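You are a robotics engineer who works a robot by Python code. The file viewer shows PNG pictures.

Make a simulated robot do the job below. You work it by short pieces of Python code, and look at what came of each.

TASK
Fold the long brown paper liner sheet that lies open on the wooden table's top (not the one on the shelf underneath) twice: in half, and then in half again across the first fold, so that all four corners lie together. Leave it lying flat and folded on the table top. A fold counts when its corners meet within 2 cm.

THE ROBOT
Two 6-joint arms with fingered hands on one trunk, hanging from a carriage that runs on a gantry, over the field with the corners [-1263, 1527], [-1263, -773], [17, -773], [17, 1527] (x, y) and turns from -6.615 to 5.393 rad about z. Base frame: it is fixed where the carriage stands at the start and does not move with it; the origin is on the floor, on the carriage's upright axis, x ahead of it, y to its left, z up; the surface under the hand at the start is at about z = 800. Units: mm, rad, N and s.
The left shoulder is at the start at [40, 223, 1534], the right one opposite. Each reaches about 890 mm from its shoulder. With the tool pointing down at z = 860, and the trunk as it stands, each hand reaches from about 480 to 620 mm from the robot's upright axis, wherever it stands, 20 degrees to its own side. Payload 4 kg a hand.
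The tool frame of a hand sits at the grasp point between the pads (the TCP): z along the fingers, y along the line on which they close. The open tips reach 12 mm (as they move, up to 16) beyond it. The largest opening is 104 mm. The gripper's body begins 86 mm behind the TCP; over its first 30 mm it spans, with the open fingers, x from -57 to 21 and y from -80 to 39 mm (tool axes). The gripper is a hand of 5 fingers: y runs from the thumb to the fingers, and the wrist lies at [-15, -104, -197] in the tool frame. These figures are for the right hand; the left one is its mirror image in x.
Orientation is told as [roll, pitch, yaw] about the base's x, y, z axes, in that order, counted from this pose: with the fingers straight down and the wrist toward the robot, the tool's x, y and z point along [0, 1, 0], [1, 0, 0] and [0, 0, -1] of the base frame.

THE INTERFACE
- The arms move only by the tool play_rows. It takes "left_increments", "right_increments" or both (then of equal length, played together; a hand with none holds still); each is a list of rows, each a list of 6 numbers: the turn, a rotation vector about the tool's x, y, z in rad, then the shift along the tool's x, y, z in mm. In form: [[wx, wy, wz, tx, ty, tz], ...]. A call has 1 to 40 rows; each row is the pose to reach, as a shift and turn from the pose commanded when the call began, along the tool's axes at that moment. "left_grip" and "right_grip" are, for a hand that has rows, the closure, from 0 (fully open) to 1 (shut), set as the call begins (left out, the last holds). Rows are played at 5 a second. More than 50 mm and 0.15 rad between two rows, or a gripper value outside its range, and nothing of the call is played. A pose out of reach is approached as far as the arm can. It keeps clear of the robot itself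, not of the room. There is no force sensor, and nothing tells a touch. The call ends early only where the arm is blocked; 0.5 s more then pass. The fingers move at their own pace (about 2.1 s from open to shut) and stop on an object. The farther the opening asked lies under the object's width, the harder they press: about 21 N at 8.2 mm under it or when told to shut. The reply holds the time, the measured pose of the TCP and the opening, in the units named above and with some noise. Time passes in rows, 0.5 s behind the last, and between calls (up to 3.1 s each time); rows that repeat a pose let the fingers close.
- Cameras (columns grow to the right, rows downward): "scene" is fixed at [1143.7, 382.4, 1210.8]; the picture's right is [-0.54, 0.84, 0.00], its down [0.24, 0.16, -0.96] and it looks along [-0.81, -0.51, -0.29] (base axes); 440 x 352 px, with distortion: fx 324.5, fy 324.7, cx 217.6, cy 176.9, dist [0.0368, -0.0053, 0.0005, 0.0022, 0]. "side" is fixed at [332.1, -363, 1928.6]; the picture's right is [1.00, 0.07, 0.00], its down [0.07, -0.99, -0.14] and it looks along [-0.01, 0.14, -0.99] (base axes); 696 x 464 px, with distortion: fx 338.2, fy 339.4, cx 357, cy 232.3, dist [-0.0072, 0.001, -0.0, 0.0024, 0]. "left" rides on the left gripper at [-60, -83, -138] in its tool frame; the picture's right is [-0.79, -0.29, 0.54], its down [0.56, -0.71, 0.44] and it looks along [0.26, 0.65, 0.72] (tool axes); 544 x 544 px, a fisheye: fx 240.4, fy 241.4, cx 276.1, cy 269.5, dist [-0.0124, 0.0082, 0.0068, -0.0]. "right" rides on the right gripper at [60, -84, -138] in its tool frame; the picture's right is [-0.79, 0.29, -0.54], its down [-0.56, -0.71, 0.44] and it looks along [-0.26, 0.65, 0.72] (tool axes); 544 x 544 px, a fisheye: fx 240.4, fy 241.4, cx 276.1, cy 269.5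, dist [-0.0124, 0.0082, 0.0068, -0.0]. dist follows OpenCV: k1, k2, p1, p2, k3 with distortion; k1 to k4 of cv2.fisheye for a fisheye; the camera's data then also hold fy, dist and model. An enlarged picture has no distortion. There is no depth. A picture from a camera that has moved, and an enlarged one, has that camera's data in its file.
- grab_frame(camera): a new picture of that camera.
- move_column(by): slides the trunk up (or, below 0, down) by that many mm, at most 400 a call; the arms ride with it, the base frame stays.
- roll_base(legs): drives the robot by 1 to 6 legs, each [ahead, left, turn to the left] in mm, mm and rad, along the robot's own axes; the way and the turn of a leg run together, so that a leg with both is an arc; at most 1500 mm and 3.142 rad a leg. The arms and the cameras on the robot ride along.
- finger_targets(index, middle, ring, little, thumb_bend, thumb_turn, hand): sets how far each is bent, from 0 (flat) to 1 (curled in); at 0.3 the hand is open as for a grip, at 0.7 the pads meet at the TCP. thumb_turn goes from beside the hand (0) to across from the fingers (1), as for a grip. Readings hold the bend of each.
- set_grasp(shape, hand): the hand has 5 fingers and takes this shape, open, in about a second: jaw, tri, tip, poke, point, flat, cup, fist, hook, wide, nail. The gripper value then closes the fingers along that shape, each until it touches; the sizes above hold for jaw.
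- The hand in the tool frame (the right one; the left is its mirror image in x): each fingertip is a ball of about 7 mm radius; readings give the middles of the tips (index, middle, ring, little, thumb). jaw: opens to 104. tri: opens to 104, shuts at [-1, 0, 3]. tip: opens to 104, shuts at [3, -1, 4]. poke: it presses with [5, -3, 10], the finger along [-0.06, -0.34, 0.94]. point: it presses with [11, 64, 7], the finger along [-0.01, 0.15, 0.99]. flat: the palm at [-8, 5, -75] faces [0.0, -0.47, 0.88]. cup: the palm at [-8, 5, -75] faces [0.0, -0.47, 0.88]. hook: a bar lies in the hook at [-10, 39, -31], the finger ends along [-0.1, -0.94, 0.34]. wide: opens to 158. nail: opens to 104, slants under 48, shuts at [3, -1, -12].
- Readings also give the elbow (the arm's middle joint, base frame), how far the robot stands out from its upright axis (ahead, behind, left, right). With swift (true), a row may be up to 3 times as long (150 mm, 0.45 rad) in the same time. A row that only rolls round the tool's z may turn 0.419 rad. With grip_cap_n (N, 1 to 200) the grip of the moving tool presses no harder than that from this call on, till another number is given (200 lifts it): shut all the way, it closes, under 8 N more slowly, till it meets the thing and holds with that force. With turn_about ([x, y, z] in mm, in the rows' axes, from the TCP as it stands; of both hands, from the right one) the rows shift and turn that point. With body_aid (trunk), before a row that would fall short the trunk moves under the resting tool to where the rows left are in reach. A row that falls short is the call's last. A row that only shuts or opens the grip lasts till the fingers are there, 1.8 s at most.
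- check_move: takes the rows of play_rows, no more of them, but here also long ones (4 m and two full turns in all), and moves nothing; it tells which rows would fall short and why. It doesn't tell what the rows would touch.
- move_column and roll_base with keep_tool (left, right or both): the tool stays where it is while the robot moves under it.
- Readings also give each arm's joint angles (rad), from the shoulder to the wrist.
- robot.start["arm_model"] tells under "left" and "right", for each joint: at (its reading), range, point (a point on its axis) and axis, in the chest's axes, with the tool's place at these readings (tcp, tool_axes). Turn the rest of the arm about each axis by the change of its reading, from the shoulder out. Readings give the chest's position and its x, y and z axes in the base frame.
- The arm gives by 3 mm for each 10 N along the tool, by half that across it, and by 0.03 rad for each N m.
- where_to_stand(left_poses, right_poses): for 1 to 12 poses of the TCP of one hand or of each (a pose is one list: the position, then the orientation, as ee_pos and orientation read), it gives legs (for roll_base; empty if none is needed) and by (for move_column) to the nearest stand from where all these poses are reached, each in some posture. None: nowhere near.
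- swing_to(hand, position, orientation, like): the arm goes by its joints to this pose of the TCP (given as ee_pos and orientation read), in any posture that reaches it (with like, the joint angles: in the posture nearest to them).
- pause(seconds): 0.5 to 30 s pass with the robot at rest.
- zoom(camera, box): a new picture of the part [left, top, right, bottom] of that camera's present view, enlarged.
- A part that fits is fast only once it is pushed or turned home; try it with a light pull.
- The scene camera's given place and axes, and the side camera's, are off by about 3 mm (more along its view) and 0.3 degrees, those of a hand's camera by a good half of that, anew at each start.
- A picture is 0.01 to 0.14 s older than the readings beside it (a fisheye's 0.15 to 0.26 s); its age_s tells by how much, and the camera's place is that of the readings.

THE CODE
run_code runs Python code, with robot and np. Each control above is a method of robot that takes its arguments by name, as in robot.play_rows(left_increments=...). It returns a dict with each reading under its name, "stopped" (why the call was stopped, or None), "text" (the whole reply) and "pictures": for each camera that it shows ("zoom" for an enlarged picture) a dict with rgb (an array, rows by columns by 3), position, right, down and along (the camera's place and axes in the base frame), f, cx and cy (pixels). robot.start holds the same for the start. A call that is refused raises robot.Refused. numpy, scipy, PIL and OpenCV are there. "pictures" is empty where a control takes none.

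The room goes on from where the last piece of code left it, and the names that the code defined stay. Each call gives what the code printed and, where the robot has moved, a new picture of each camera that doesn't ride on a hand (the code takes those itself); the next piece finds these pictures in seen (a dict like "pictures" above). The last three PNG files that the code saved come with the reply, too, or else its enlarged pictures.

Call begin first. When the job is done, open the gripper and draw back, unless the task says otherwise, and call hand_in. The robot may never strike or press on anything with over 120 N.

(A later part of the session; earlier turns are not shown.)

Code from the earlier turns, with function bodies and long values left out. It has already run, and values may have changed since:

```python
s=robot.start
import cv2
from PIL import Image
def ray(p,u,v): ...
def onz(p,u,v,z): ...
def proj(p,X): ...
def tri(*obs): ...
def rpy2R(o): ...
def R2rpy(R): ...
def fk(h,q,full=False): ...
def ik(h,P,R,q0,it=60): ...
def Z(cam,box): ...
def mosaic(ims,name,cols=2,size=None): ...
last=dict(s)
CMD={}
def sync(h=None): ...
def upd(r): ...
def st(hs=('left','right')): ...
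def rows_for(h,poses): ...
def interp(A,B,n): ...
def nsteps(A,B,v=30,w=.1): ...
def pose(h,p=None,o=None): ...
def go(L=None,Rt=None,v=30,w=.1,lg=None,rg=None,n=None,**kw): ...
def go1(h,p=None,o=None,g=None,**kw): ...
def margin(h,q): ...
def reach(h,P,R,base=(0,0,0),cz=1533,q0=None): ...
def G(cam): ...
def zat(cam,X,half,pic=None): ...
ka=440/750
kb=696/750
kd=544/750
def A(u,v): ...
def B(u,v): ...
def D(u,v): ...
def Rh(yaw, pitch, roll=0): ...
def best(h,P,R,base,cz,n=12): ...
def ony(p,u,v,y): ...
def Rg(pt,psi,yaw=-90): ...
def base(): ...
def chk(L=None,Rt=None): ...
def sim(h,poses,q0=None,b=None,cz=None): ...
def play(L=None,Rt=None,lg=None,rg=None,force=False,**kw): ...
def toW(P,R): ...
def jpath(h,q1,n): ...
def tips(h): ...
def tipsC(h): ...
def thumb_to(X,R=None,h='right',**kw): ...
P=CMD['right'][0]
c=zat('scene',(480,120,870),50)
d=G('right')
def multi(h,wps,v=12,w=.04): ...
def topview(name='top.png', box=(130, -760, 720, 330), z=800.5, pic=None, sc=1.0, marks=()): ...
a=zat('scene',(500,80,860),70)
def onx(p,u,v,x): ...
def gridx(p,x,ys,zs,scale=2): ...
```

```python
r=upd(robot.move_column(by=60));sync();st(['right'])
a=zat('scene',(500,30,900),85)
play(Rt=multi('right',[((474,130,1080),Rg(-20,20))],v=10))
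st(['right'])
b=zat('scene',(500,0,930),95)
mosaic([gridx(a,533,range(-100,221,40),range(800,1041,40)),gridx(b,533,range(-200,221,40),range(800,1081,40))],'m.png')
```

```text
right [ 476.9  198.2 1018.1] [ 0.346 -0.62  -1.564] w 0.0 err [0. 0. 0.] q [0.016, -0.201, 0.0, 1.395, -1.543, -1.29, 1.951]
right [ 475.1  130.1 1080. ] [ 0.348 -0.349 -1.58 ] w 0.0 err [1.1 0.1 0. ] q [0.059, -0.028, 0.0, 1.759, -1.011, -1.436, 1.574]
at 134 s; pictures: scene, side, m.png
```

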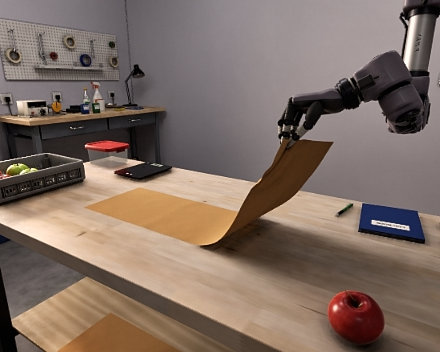

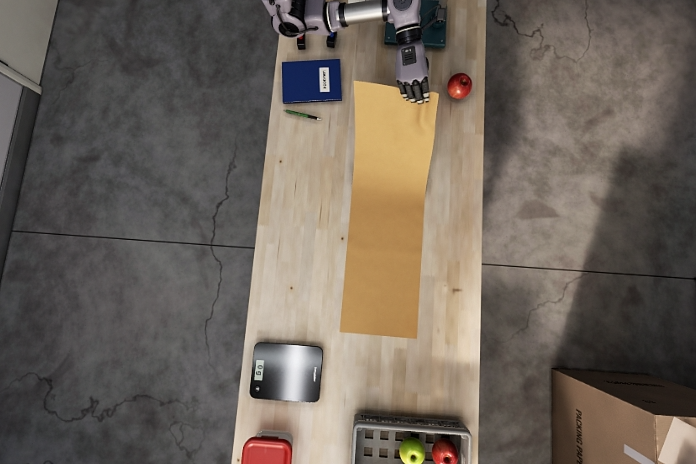

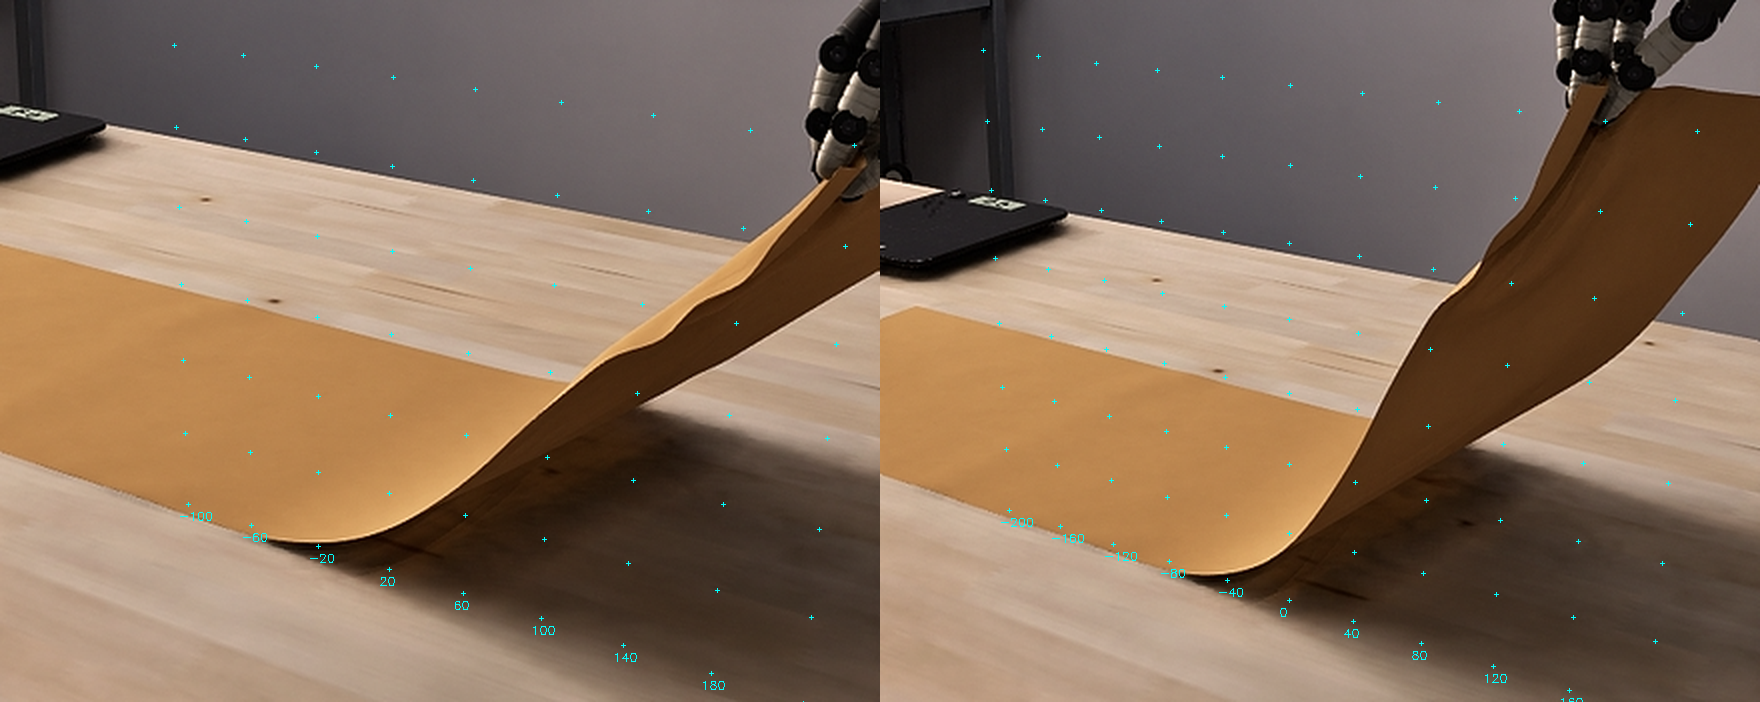

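```python
def roll(dx=0,dy=0,dth=0,**kw):
    r=upd(robot.roll_base(legs=[[dx,dy,dth]],**kw));sync();return r
def col(dz,**kw):
    r=upd(robot.move_column(by=dz,**kw));sync();return r
def ym(): return CMD['right'][0][1]
roll(0,-110); play(Rt=multi('right',[((474,20,1085),Rg(0,20))],v=10,w=.06));st(['right'])
a=Z('scene',[40,60,400,300])
roll(0,-130); play(Rt=multi('right',[((474,-110,1065),Rg(20,20))],v=10,w=.06));st(['right'])
b=Z('scene',[40,60,400,300])
mosaic([a,b],'m.png',2,size=800)
print(last['robot x, y, heading'],last['chest position'],last['left_ee_pos'])
```

```text
right [ 475.8   19.4 1084.8] [ 0.347  0.    -1.571] w 0.0 err [ 1.8 -0.6 -0.2] q [0.106, 0.122, 0.0, 1.92, -0.532, -1.682, 1.543]
right [ 473.9 -110.4 1066. ] [ 0.347  0.35  -1.577] w 0.0 err [-0.1 -0.4  1. ] q [0.07, 0.379, 0.0, 1.979, 0.054, -1.773, 1.792]
[8.5, 301.5, 0.002] [10.2, 299.5, 1458.4] [107.5, 656.8, 966.2]
at 142 s; pictures: scene, side, m.png
```

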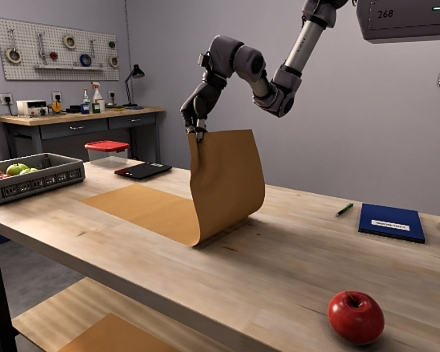

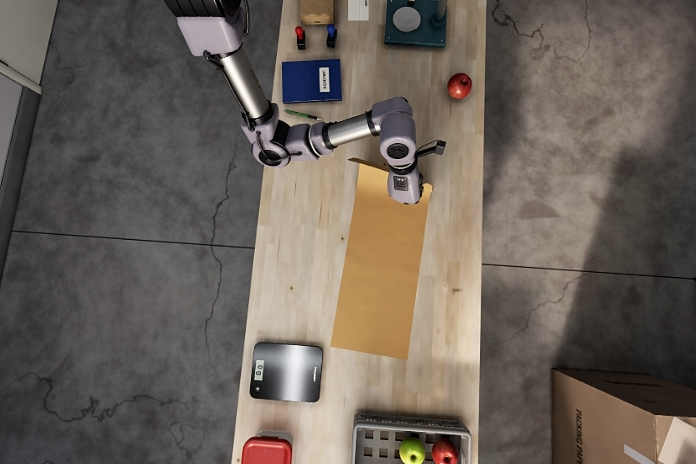

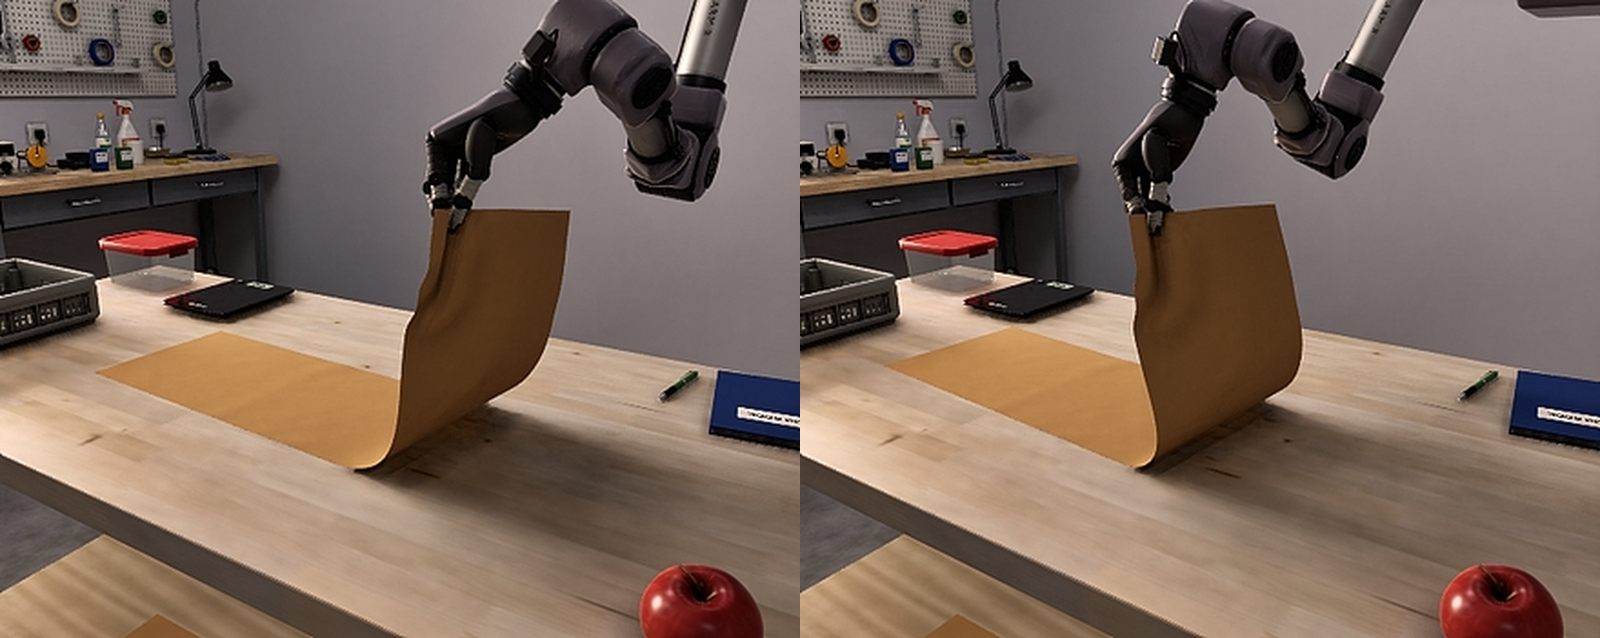

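```python
def papermask(im):
    hsv=cv2.cvtColor(cv2.GaussianBlur(im,(0,0),1),cv2.COLOR_RGB2HSV).astype(int)
    return ((hsv[...,1]>105)&(hsv[...,0]>9)&(hsv[...,0]<24)&(hsv[...,2]>70)).astype(np.uint8)
def lowcorners(box=(200,-760,640,-400)):
    im,raw=topview(None,box)
    m=cv2.morphologyEx(papermask(raw),cv2.MORPH_OPEN,np.ones((3,3)))
    n,lab,stt,_=cv2.connectedComponentsWithStats(m);k=1+np.argmax(stt[1:,4])
    v,u=np.nonzero(lab==k);x=box[0]+u;y=box[3]-v
    i=np.argmin(x+y);j=np.argmin(-x+y)
    return (x[i],y[i]),(x[j],y[j])
def lc(): 
    a,b=lowcorners(); print('lower corners',list(map(int,a)),list(map(int,b)),'angle',round(np.degrees(np.arctan2(b[1]-a[1],b[0]-a[0])),1))
lc()
play(Rt=multi('right',[((474,-120,1000),Rg(35,20))],v=6,w=.03));lc()
a=Z('scene',[40,60,400,300])
play(Rt=multi('right',[((474,-170,950),Rg(50,20))],v=6,w=.03));lc();st(['right'])
b=Z('scene',[40,60,400,300])
mosaic([a,b],'m.png',2,size=800)
```

```text
lower corners [261, -577] [509, -600] angle -5.3
lower corners [262, -578] [509, -601] angle -5.3
lower corners [262, -578] [509, -601] angle -5.3
right [ 472.9 -172.7  949.4] [ 0.352  0.872 -1.57 ] w 0.0 err [-1.1 -2.7 -0.6] q [0.03, 0.698, 0.0, 1.478, 0.913, -1.264, 1.719]
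at 148 s; pictures: scene, side, m.png
```

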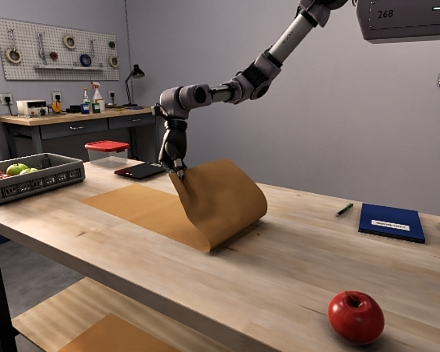

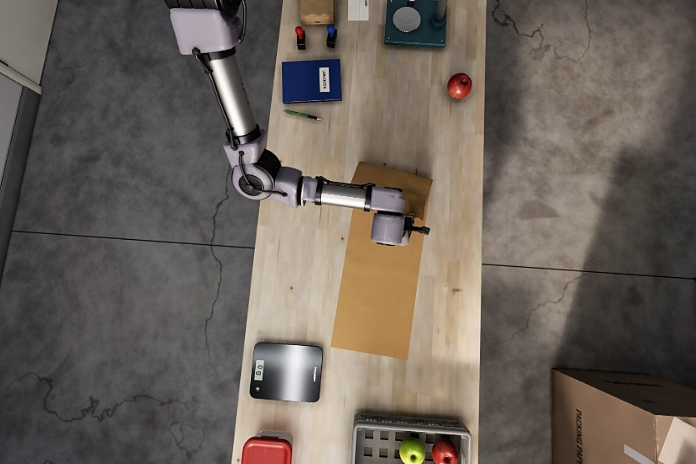

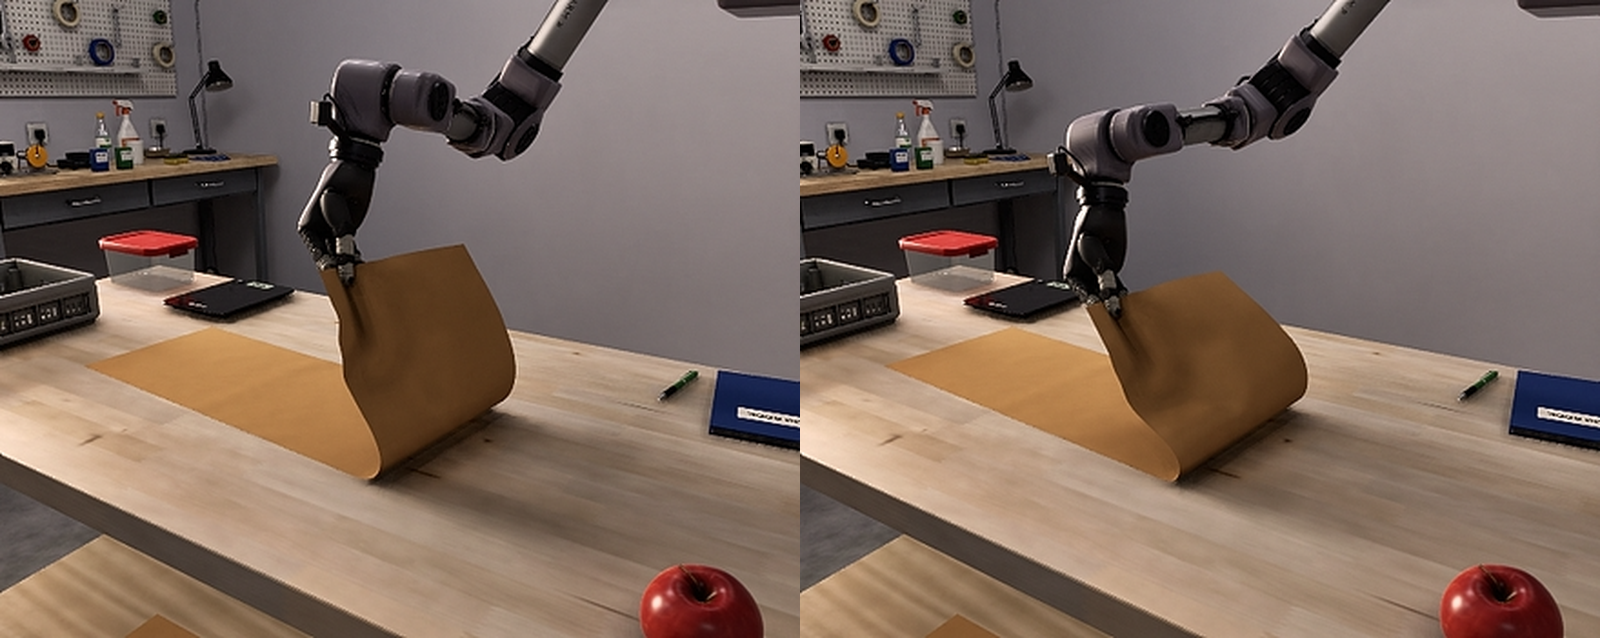

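```python
play(Rt=multi('right',[((500,-190,950),Rg(52,20,-95.3))],v=6,w=.03));lc();st(['right'])
a=zat('scene',(450,-100,870),75)
b=zat('side',(420,-100,870),80)
mosaic([a,b,G('right')],'m.png',2,size=750)
```

```text
lower corners [247, -572] [492, -614] angle -9.7
right [ 499.9 -190.4  949.9] [ 0.355  0.906 -1.654] w 0.0 err [-0.1 -0.4 -0.1] q [0.136, 0.675, 0.0, 1.339, 0.916, -1.258, 1.721]
at 150 s; pictures: scene, side, m.png
```

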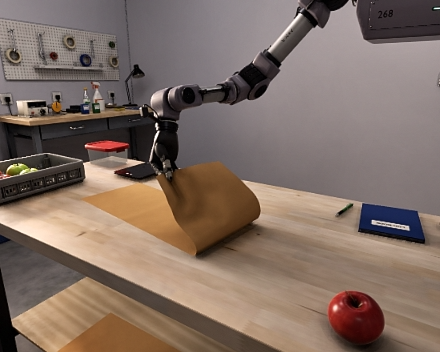

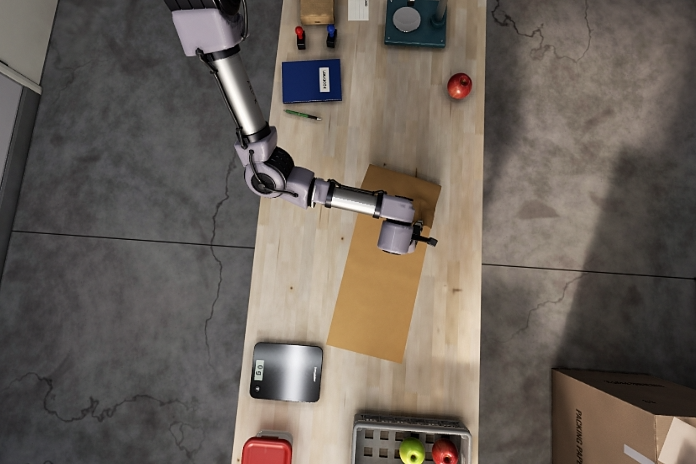

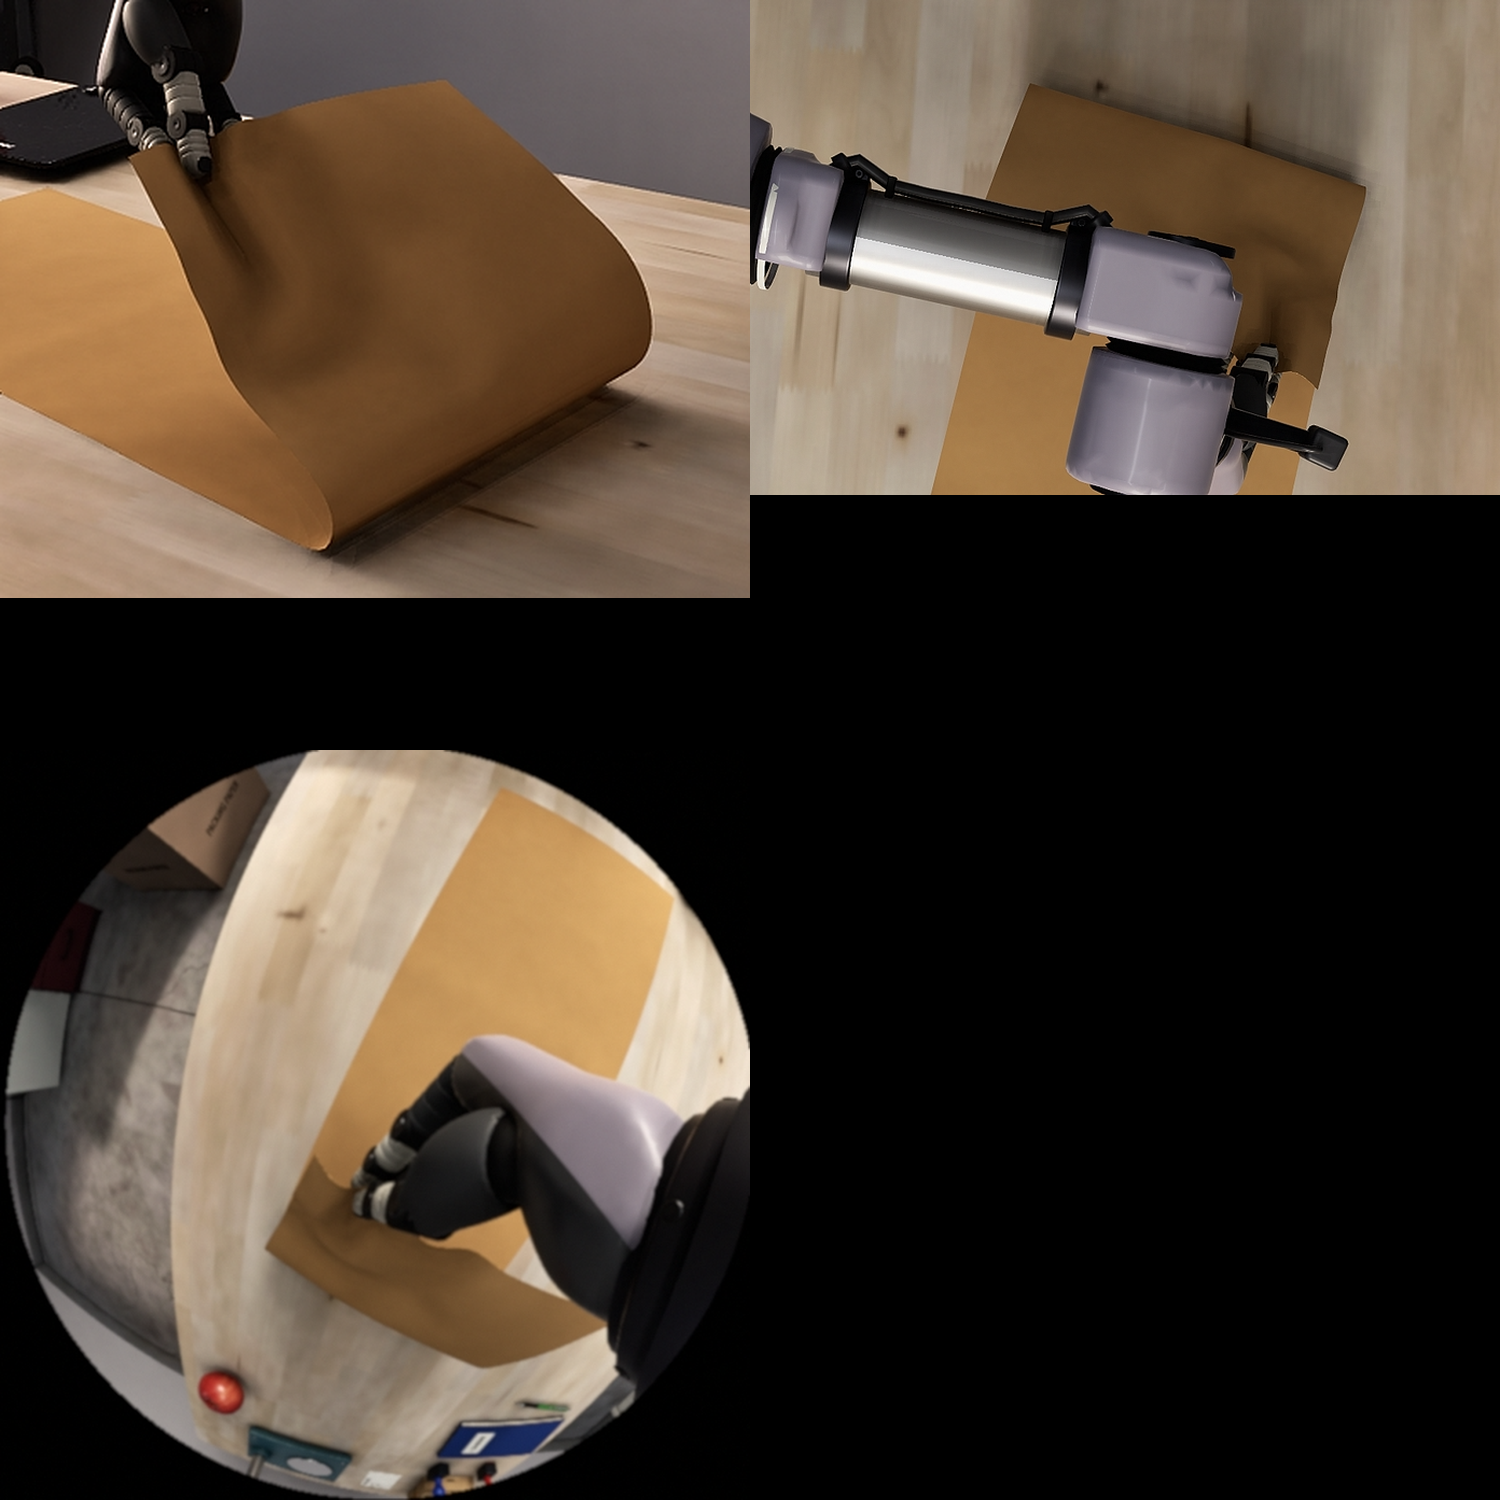

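```python
play(Rt=multi('right',[((480,-185,945),Rg(55,20,-85))],v=5,w=.025));lc();st(['right'])
a=zat('scene',(450,-100,870),75)
b=zat('side',(420,-100,870),80);c=G('right')
mosaic([a,b,c],'m.png',2,size=750)
```

```text
lower corners [260, -584] [508, -605] angle -4.8
right [ 479.3 -183.5  945.2] [ 0.359  0.958 -1.476] w 0.0 err [-0.7  1.5  0.2] q [0.148, 0.703, 0.0, 1.271, 1.051, -1.297, 1.485]
at 152 s; pictures: scene, side, m.png
```

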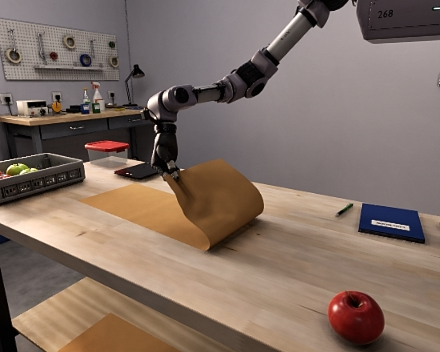

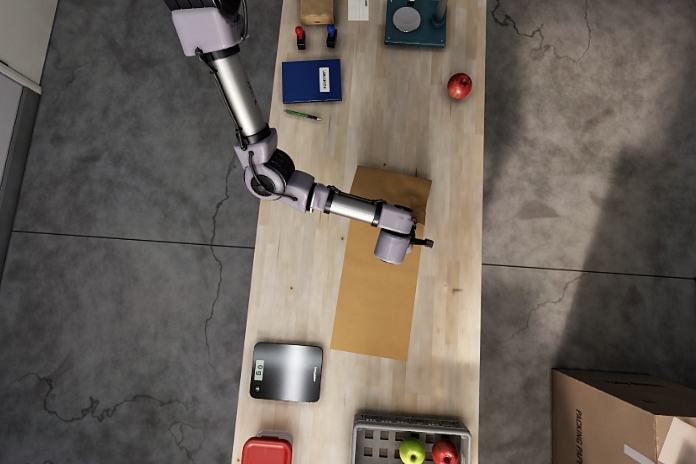

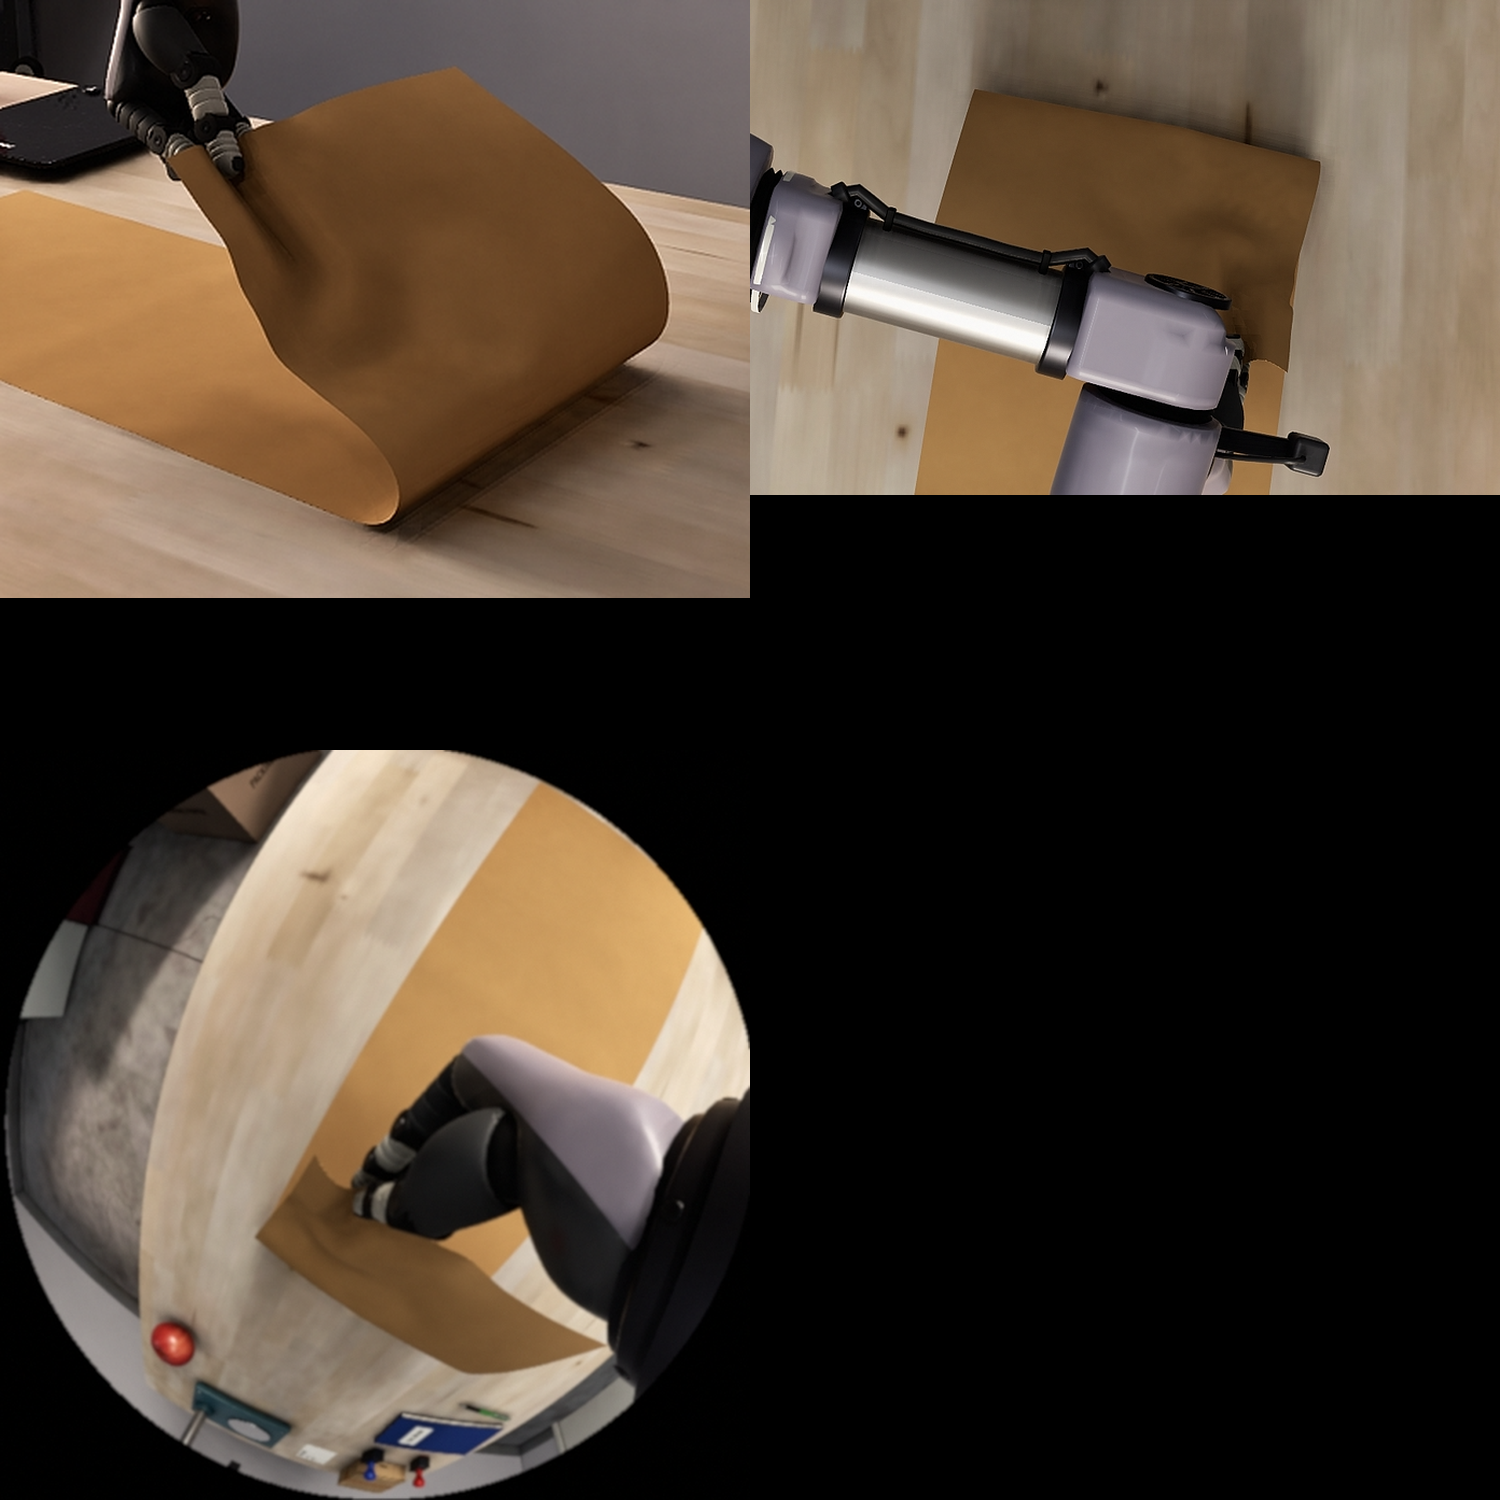

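```python
keep=CMD['right']
roll(0,-250,keep_tool='right');st(['right']);print(last['robot x, y, heading']);lc()
play(Rt=multi('right',[((482,-240,915),Rg(57,20,-86))],v=6,w=.03));lc()
play(Rt=multi('right',[((480,-320,900),Rg(58,20,-86))],v=6,w=.03));lc();st(['right'])
a=zat('scene',(450,-220,870),75)
c=G('right')
mosaic([a,c],'m.png',2,size=750)
```

```text
right [ 478.9 -182.9  944.6] [ 0.363  0.958 -1.475] w 0.0 err [0. 0. 0.] q [0.023, 0.152, 0.0, 1.751, 0.442, -1.496, 1.789]
[9.3, 52.2, 0.005]
lower corners [261, -585] [509, -604] angle -4.4
lower corners [259, -584] [507, -606] angle -5.1
lower corners [259, -584] [506, -607] angle -5.3
right [ 480.1 -320.5  900.5] [ 0.352  1.009 -1.495] w 0.0 err [ 0.1 -0.5  0.5] q [0.08, 0.478, 0.0, 1.403, 0.853, -1.279, 1.62]
at 163 s; pictures: scene, side, m.png
```

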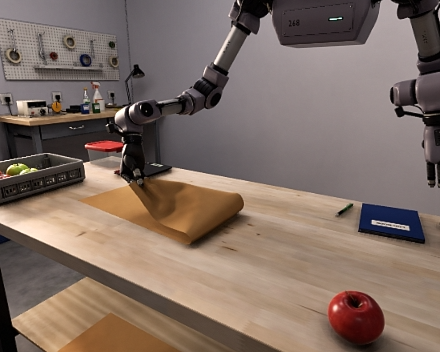

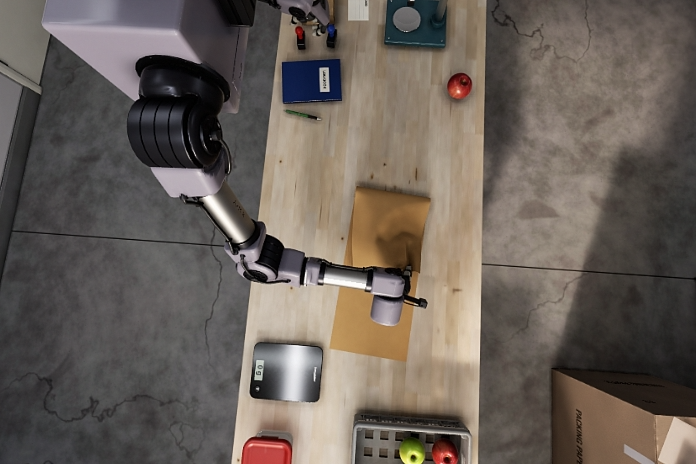

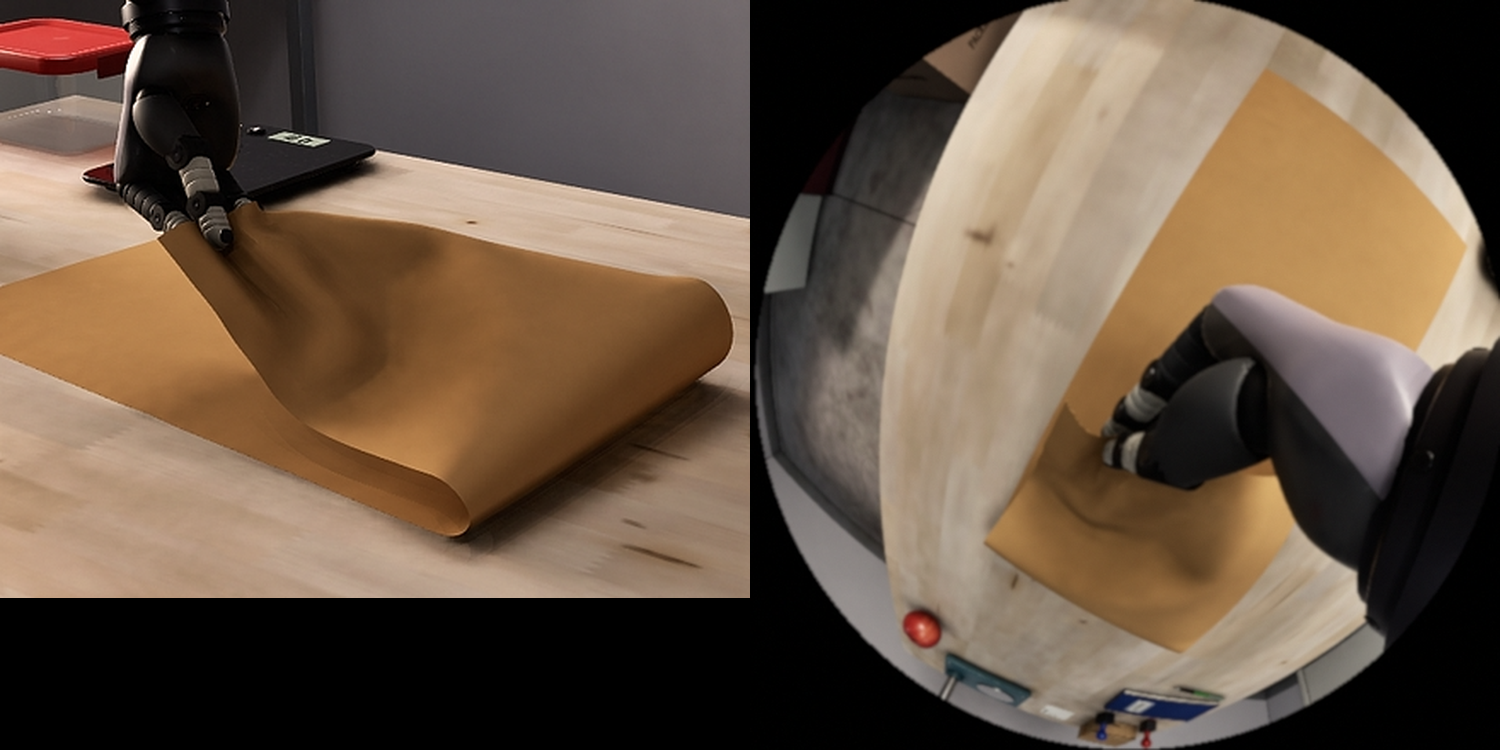

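```python
roll(0,-230,keep_tool='right');st(['right']);print(last['robot x, y, heading'])
play(Rt=multi('right',[((478,-340,895),Rg(76,20,-87))],v=6,w=.03));lc()
a=zat('scene',(450,-260,870),75)
play(Rt=multi('right',[((472,-440,885),Rg(77,20,-87))],v=6,w=.03));lc();st(['right'])
b=zat('scene',(450,-300,870),75)
c=G('right')
mosaic([a,b,c,topview(None,(200,-700,680,0))[0]],'m.png',2,size=750)
```

```text
right [ 480.4 -318.9  902.2] [ 0.352  1.009 -1.497] w 0.0 err [0. 0. 0.] q [0.033, -0.098, 0.0, 1.602, 0.25, -1.375, 1.74]
[8.5, -174.1, 0.006]
lower corners [258, -583] [506, -607] angle -5.5
lower corners [260, -565] [506, -602] angle -8.6
right [ 471.6 -438.7  885. ] [ 0.366  1.341 -1.5  ] w 0.0 err [-0.4  1.3  0. ] q [0.073, 0.347, 0.0, 1.346, 1.065, -1.265, 1.588]
at 175 s; pictures: scene, side
```

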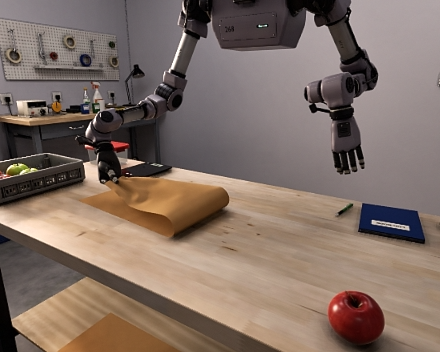

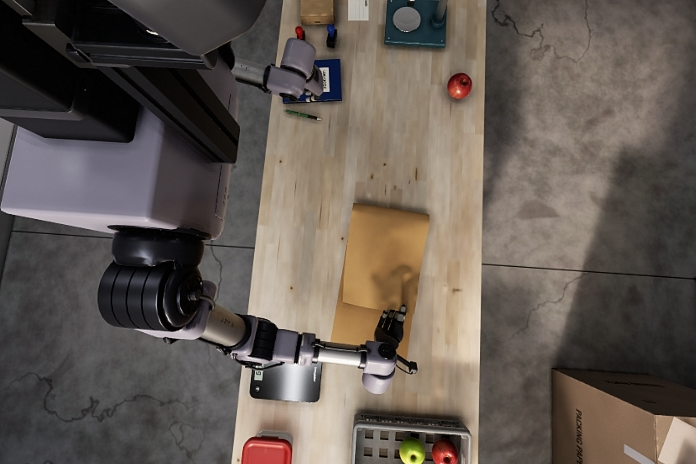

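```python
mosaic([a,b,c,zat('side',(400,-380,850),110)],'m.png',2,size=750)
```

```text
at 175 s; pictures: m.png
```

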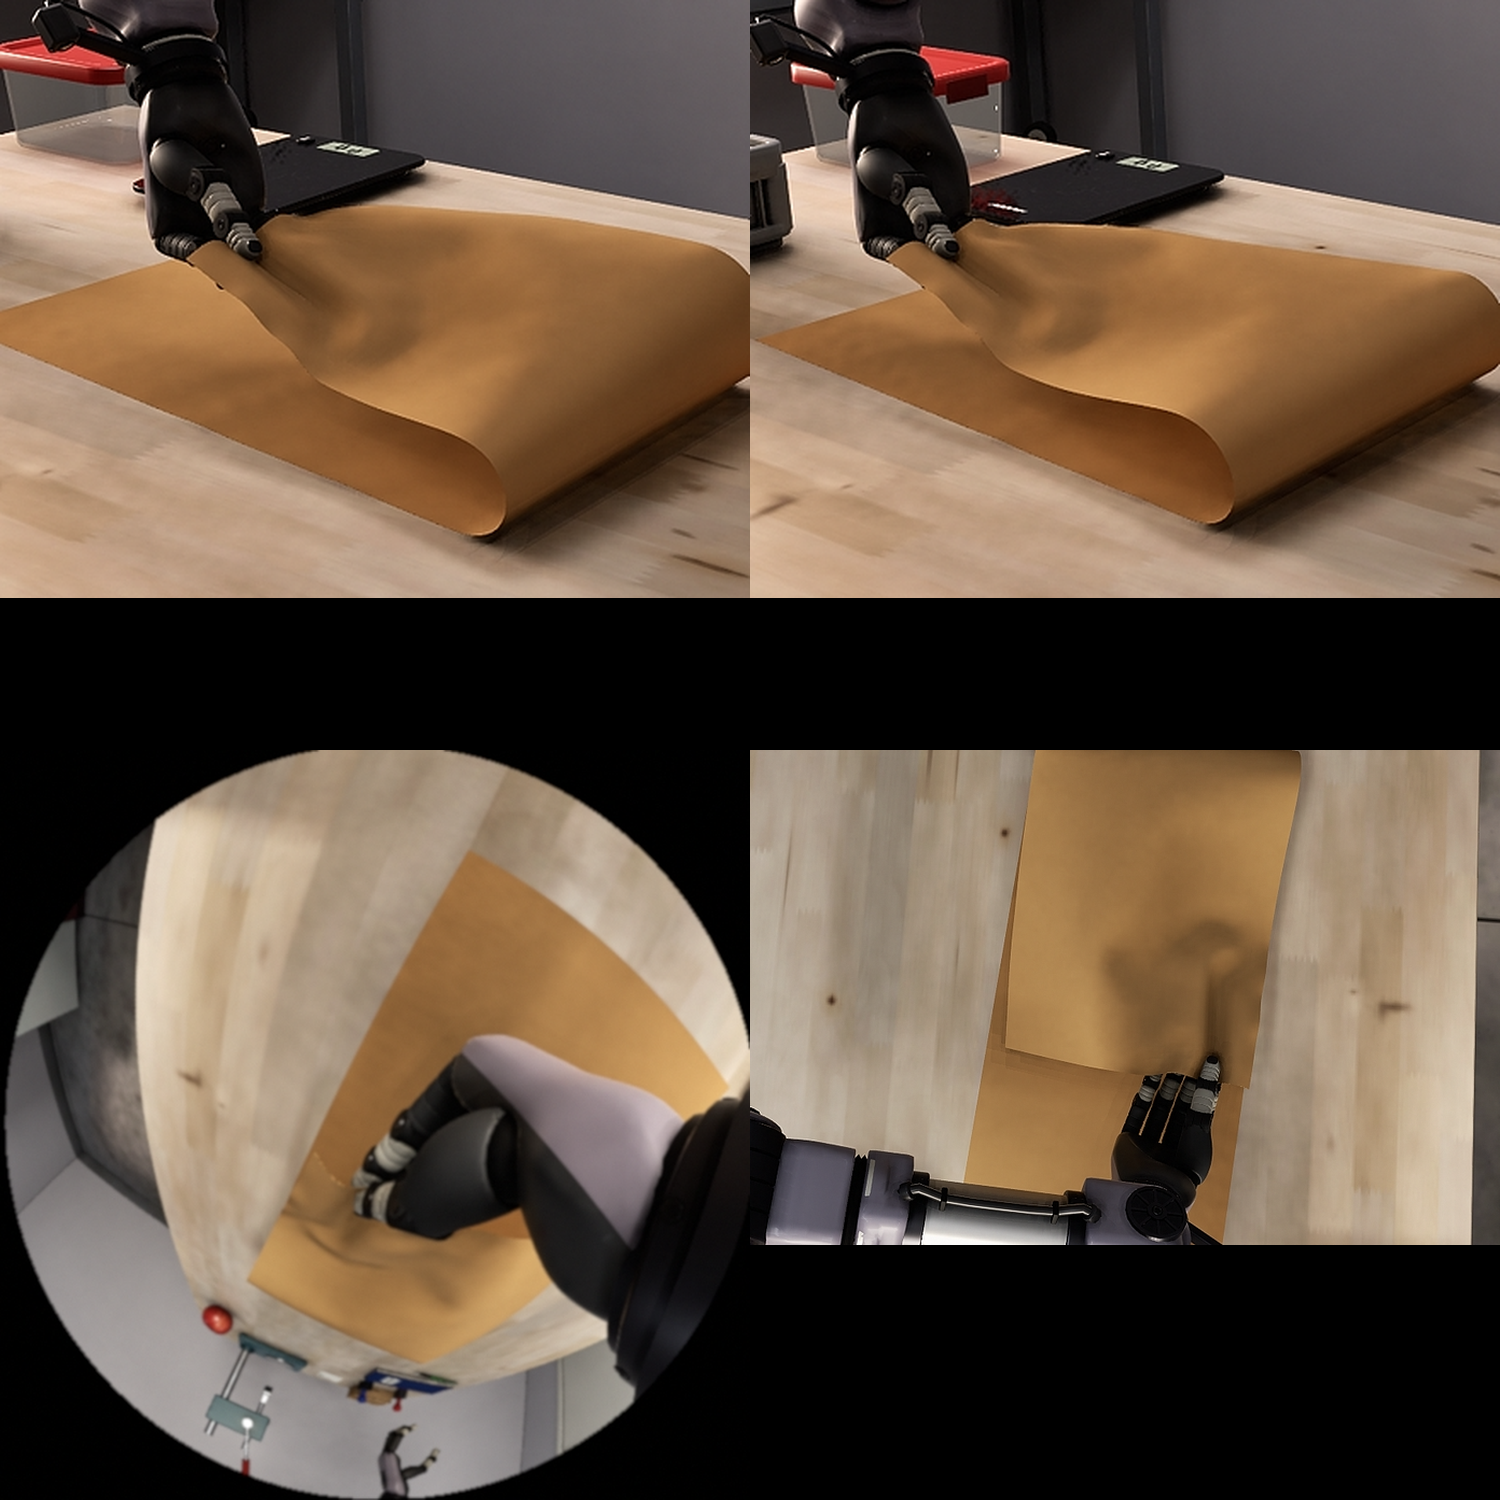

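```python
d=zat('side',(400,-380,850),110)
print('near top',onz(d,(1005-750)*kb,(1048-750)*kb,875),'far top',onz(d,(1249-750)*kb,(1088-750)*kb,885))
print('far lower',onz(c,472*kd,(851-750)*kd,800.5),onz(b,(757-750)*ka,342*ka,800.5))
play(Rt=multi('right',[((458,-540,870),Rg(77,20,-87))],v=6,w=.03));st(['right'])
b=zat('scene',(430,-420,850),60);d=zat('side',(400,-480,850),90);c=G('right')
mosaic([b,d,c],'m.png',2,size=750)
```

```text
near top [ 291.92201387 -431.21874345  875.        ] far top [ 510.94533988 -450.25979835  885.        ]
far lower [ 500.98618719 -609.82771785  800.5       ] [ 506.59238887 -601.86131787  800.5       ]
right [ 456.9 -539.3  870.1] [ 0.369  1.342 -1.497] w 0.0 err [-1.1  0.7  0.1] q [0.166, 0.511, 0.0, 1.044, 1.278, -1.269, 1.34]
at 180 s; pictures: scene, side, m.png
```

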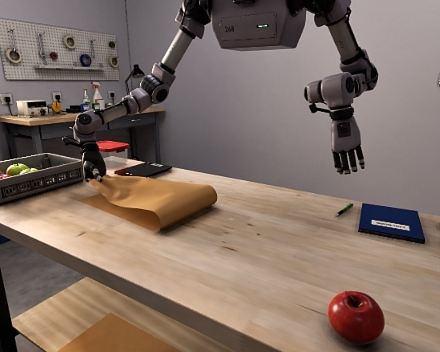

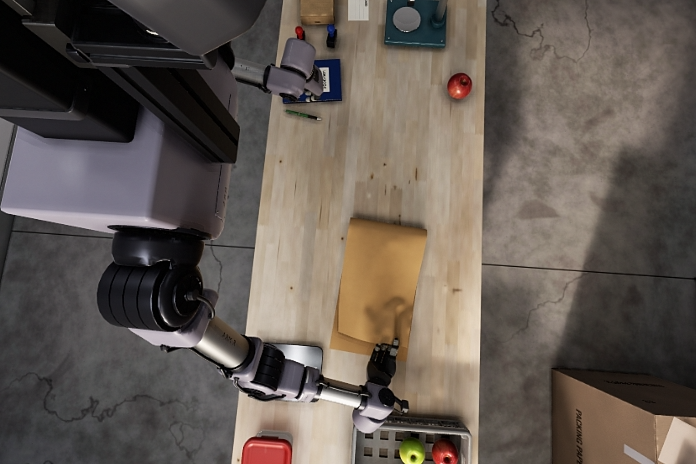

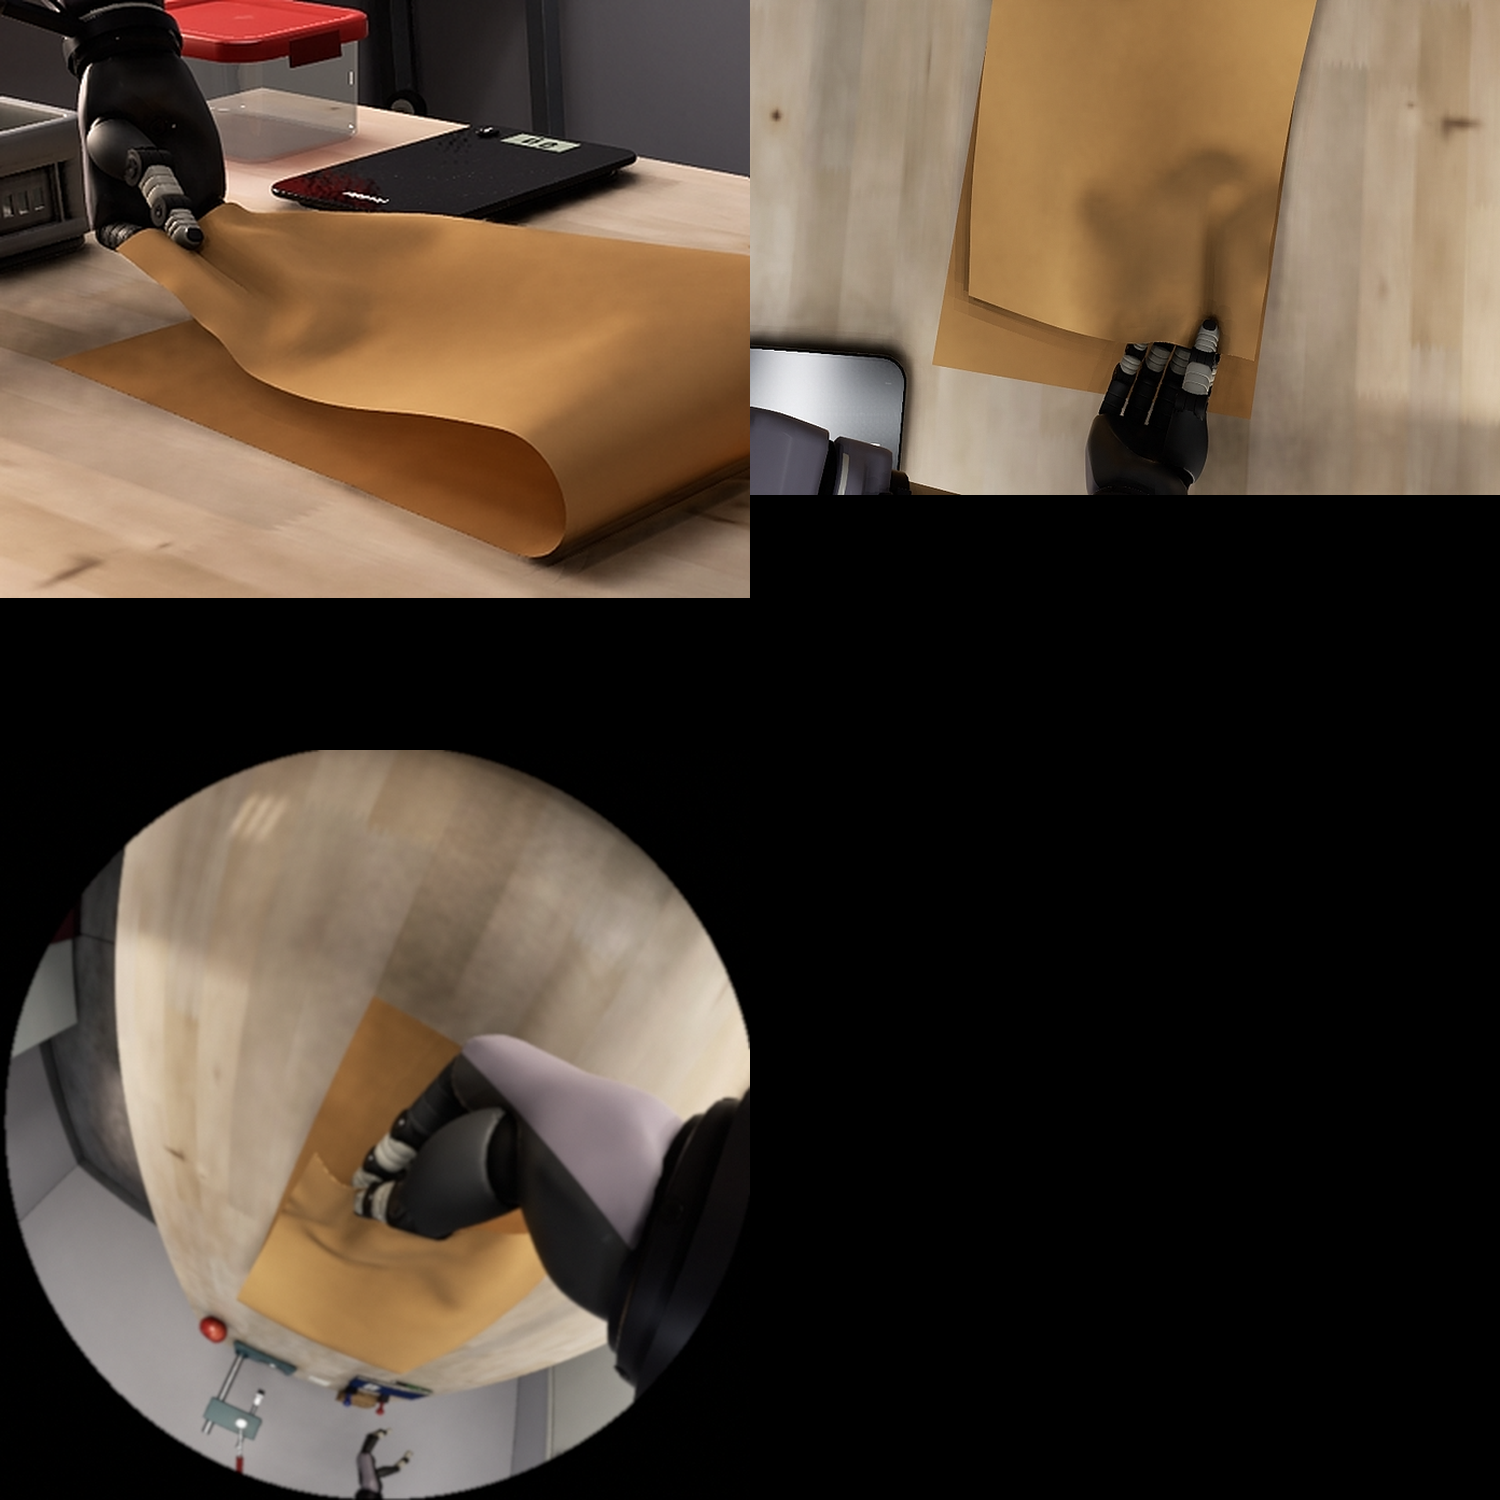

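```python
roll(0,-320,keep_tool='right');st();print(last['robot x, y, heading'])
b_,cz=base()
T=pose('left',(400,-300,960),Rh(0,0))
q,e=reach('left',*T,b_,cz);print(q,e)
play(L=jpath('left',q,14),lg=0);go(L=T);st()
print(reach('left',(400,-430,812),Rh(0,0),b_,cz),reach('right',(453,-595,838),Rg(64,20,-87),b_,cz,last['right_joint angles']))
mosaic([G('left'),G('right')],'m.png',2,size=750)
```

```text
left [ 109.7 -133.3  967.2] [0.292 0.648 0.28 ] w 60.9 err [0. 0. 0.] q [-0.801, 0.305, 0.0, 2.37, -0.002, -1.639, 0.311]
right [ 456.9 -533.2  868.9] [ 0.347  1.344 -1.517] w 0.0 err [0. 0. 0.] q [0.005, -0.168, 0.0, 1.438, 0.532, -1.215, 1.679]
[13.3, -490.0, 0.005]
[-0.26446293 -0.35380775  0.          2.03269665 -0.23703305 -1.10404429
 -0.17943852] 4.929160754434175e-05
Traceback (most recent call last):
  File "code42", line 6, in <module>
    play(L=jpath('left',q,14),lg=0);go(L=T);st()
    ~~~~^^^^^^^^^^^^^^^^^^^^^^^^^^^
  File "code21", line 17, in play
    if 'fall short' in t and 'would fall short' in t: raise RuntimeError(t[:500])
                                                      ^^^^^^^^^^^^^^^^^^^^^^^^^^^
RuntimeError: left hand would fall short: row 11, 12, 13, 14 (row 11: the arm would meet the robot's body; short by 9.0 mm and 0.017 rad; the last pose is in reach with the trunk moved by -200.0 mm; with body_aid the robot looks for a place from which the rows are in reach)
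left fingertips at the last pose, as now bent (base frame): [[438.0, -308.0, 957.0], [438.0, -289.0, 957.0], [438.0, -270.0, 960.0], [438.0, -248.0, 973.0], [361.0, -300.0, 959.0]]
at 187 s; pictures: scene, side
```

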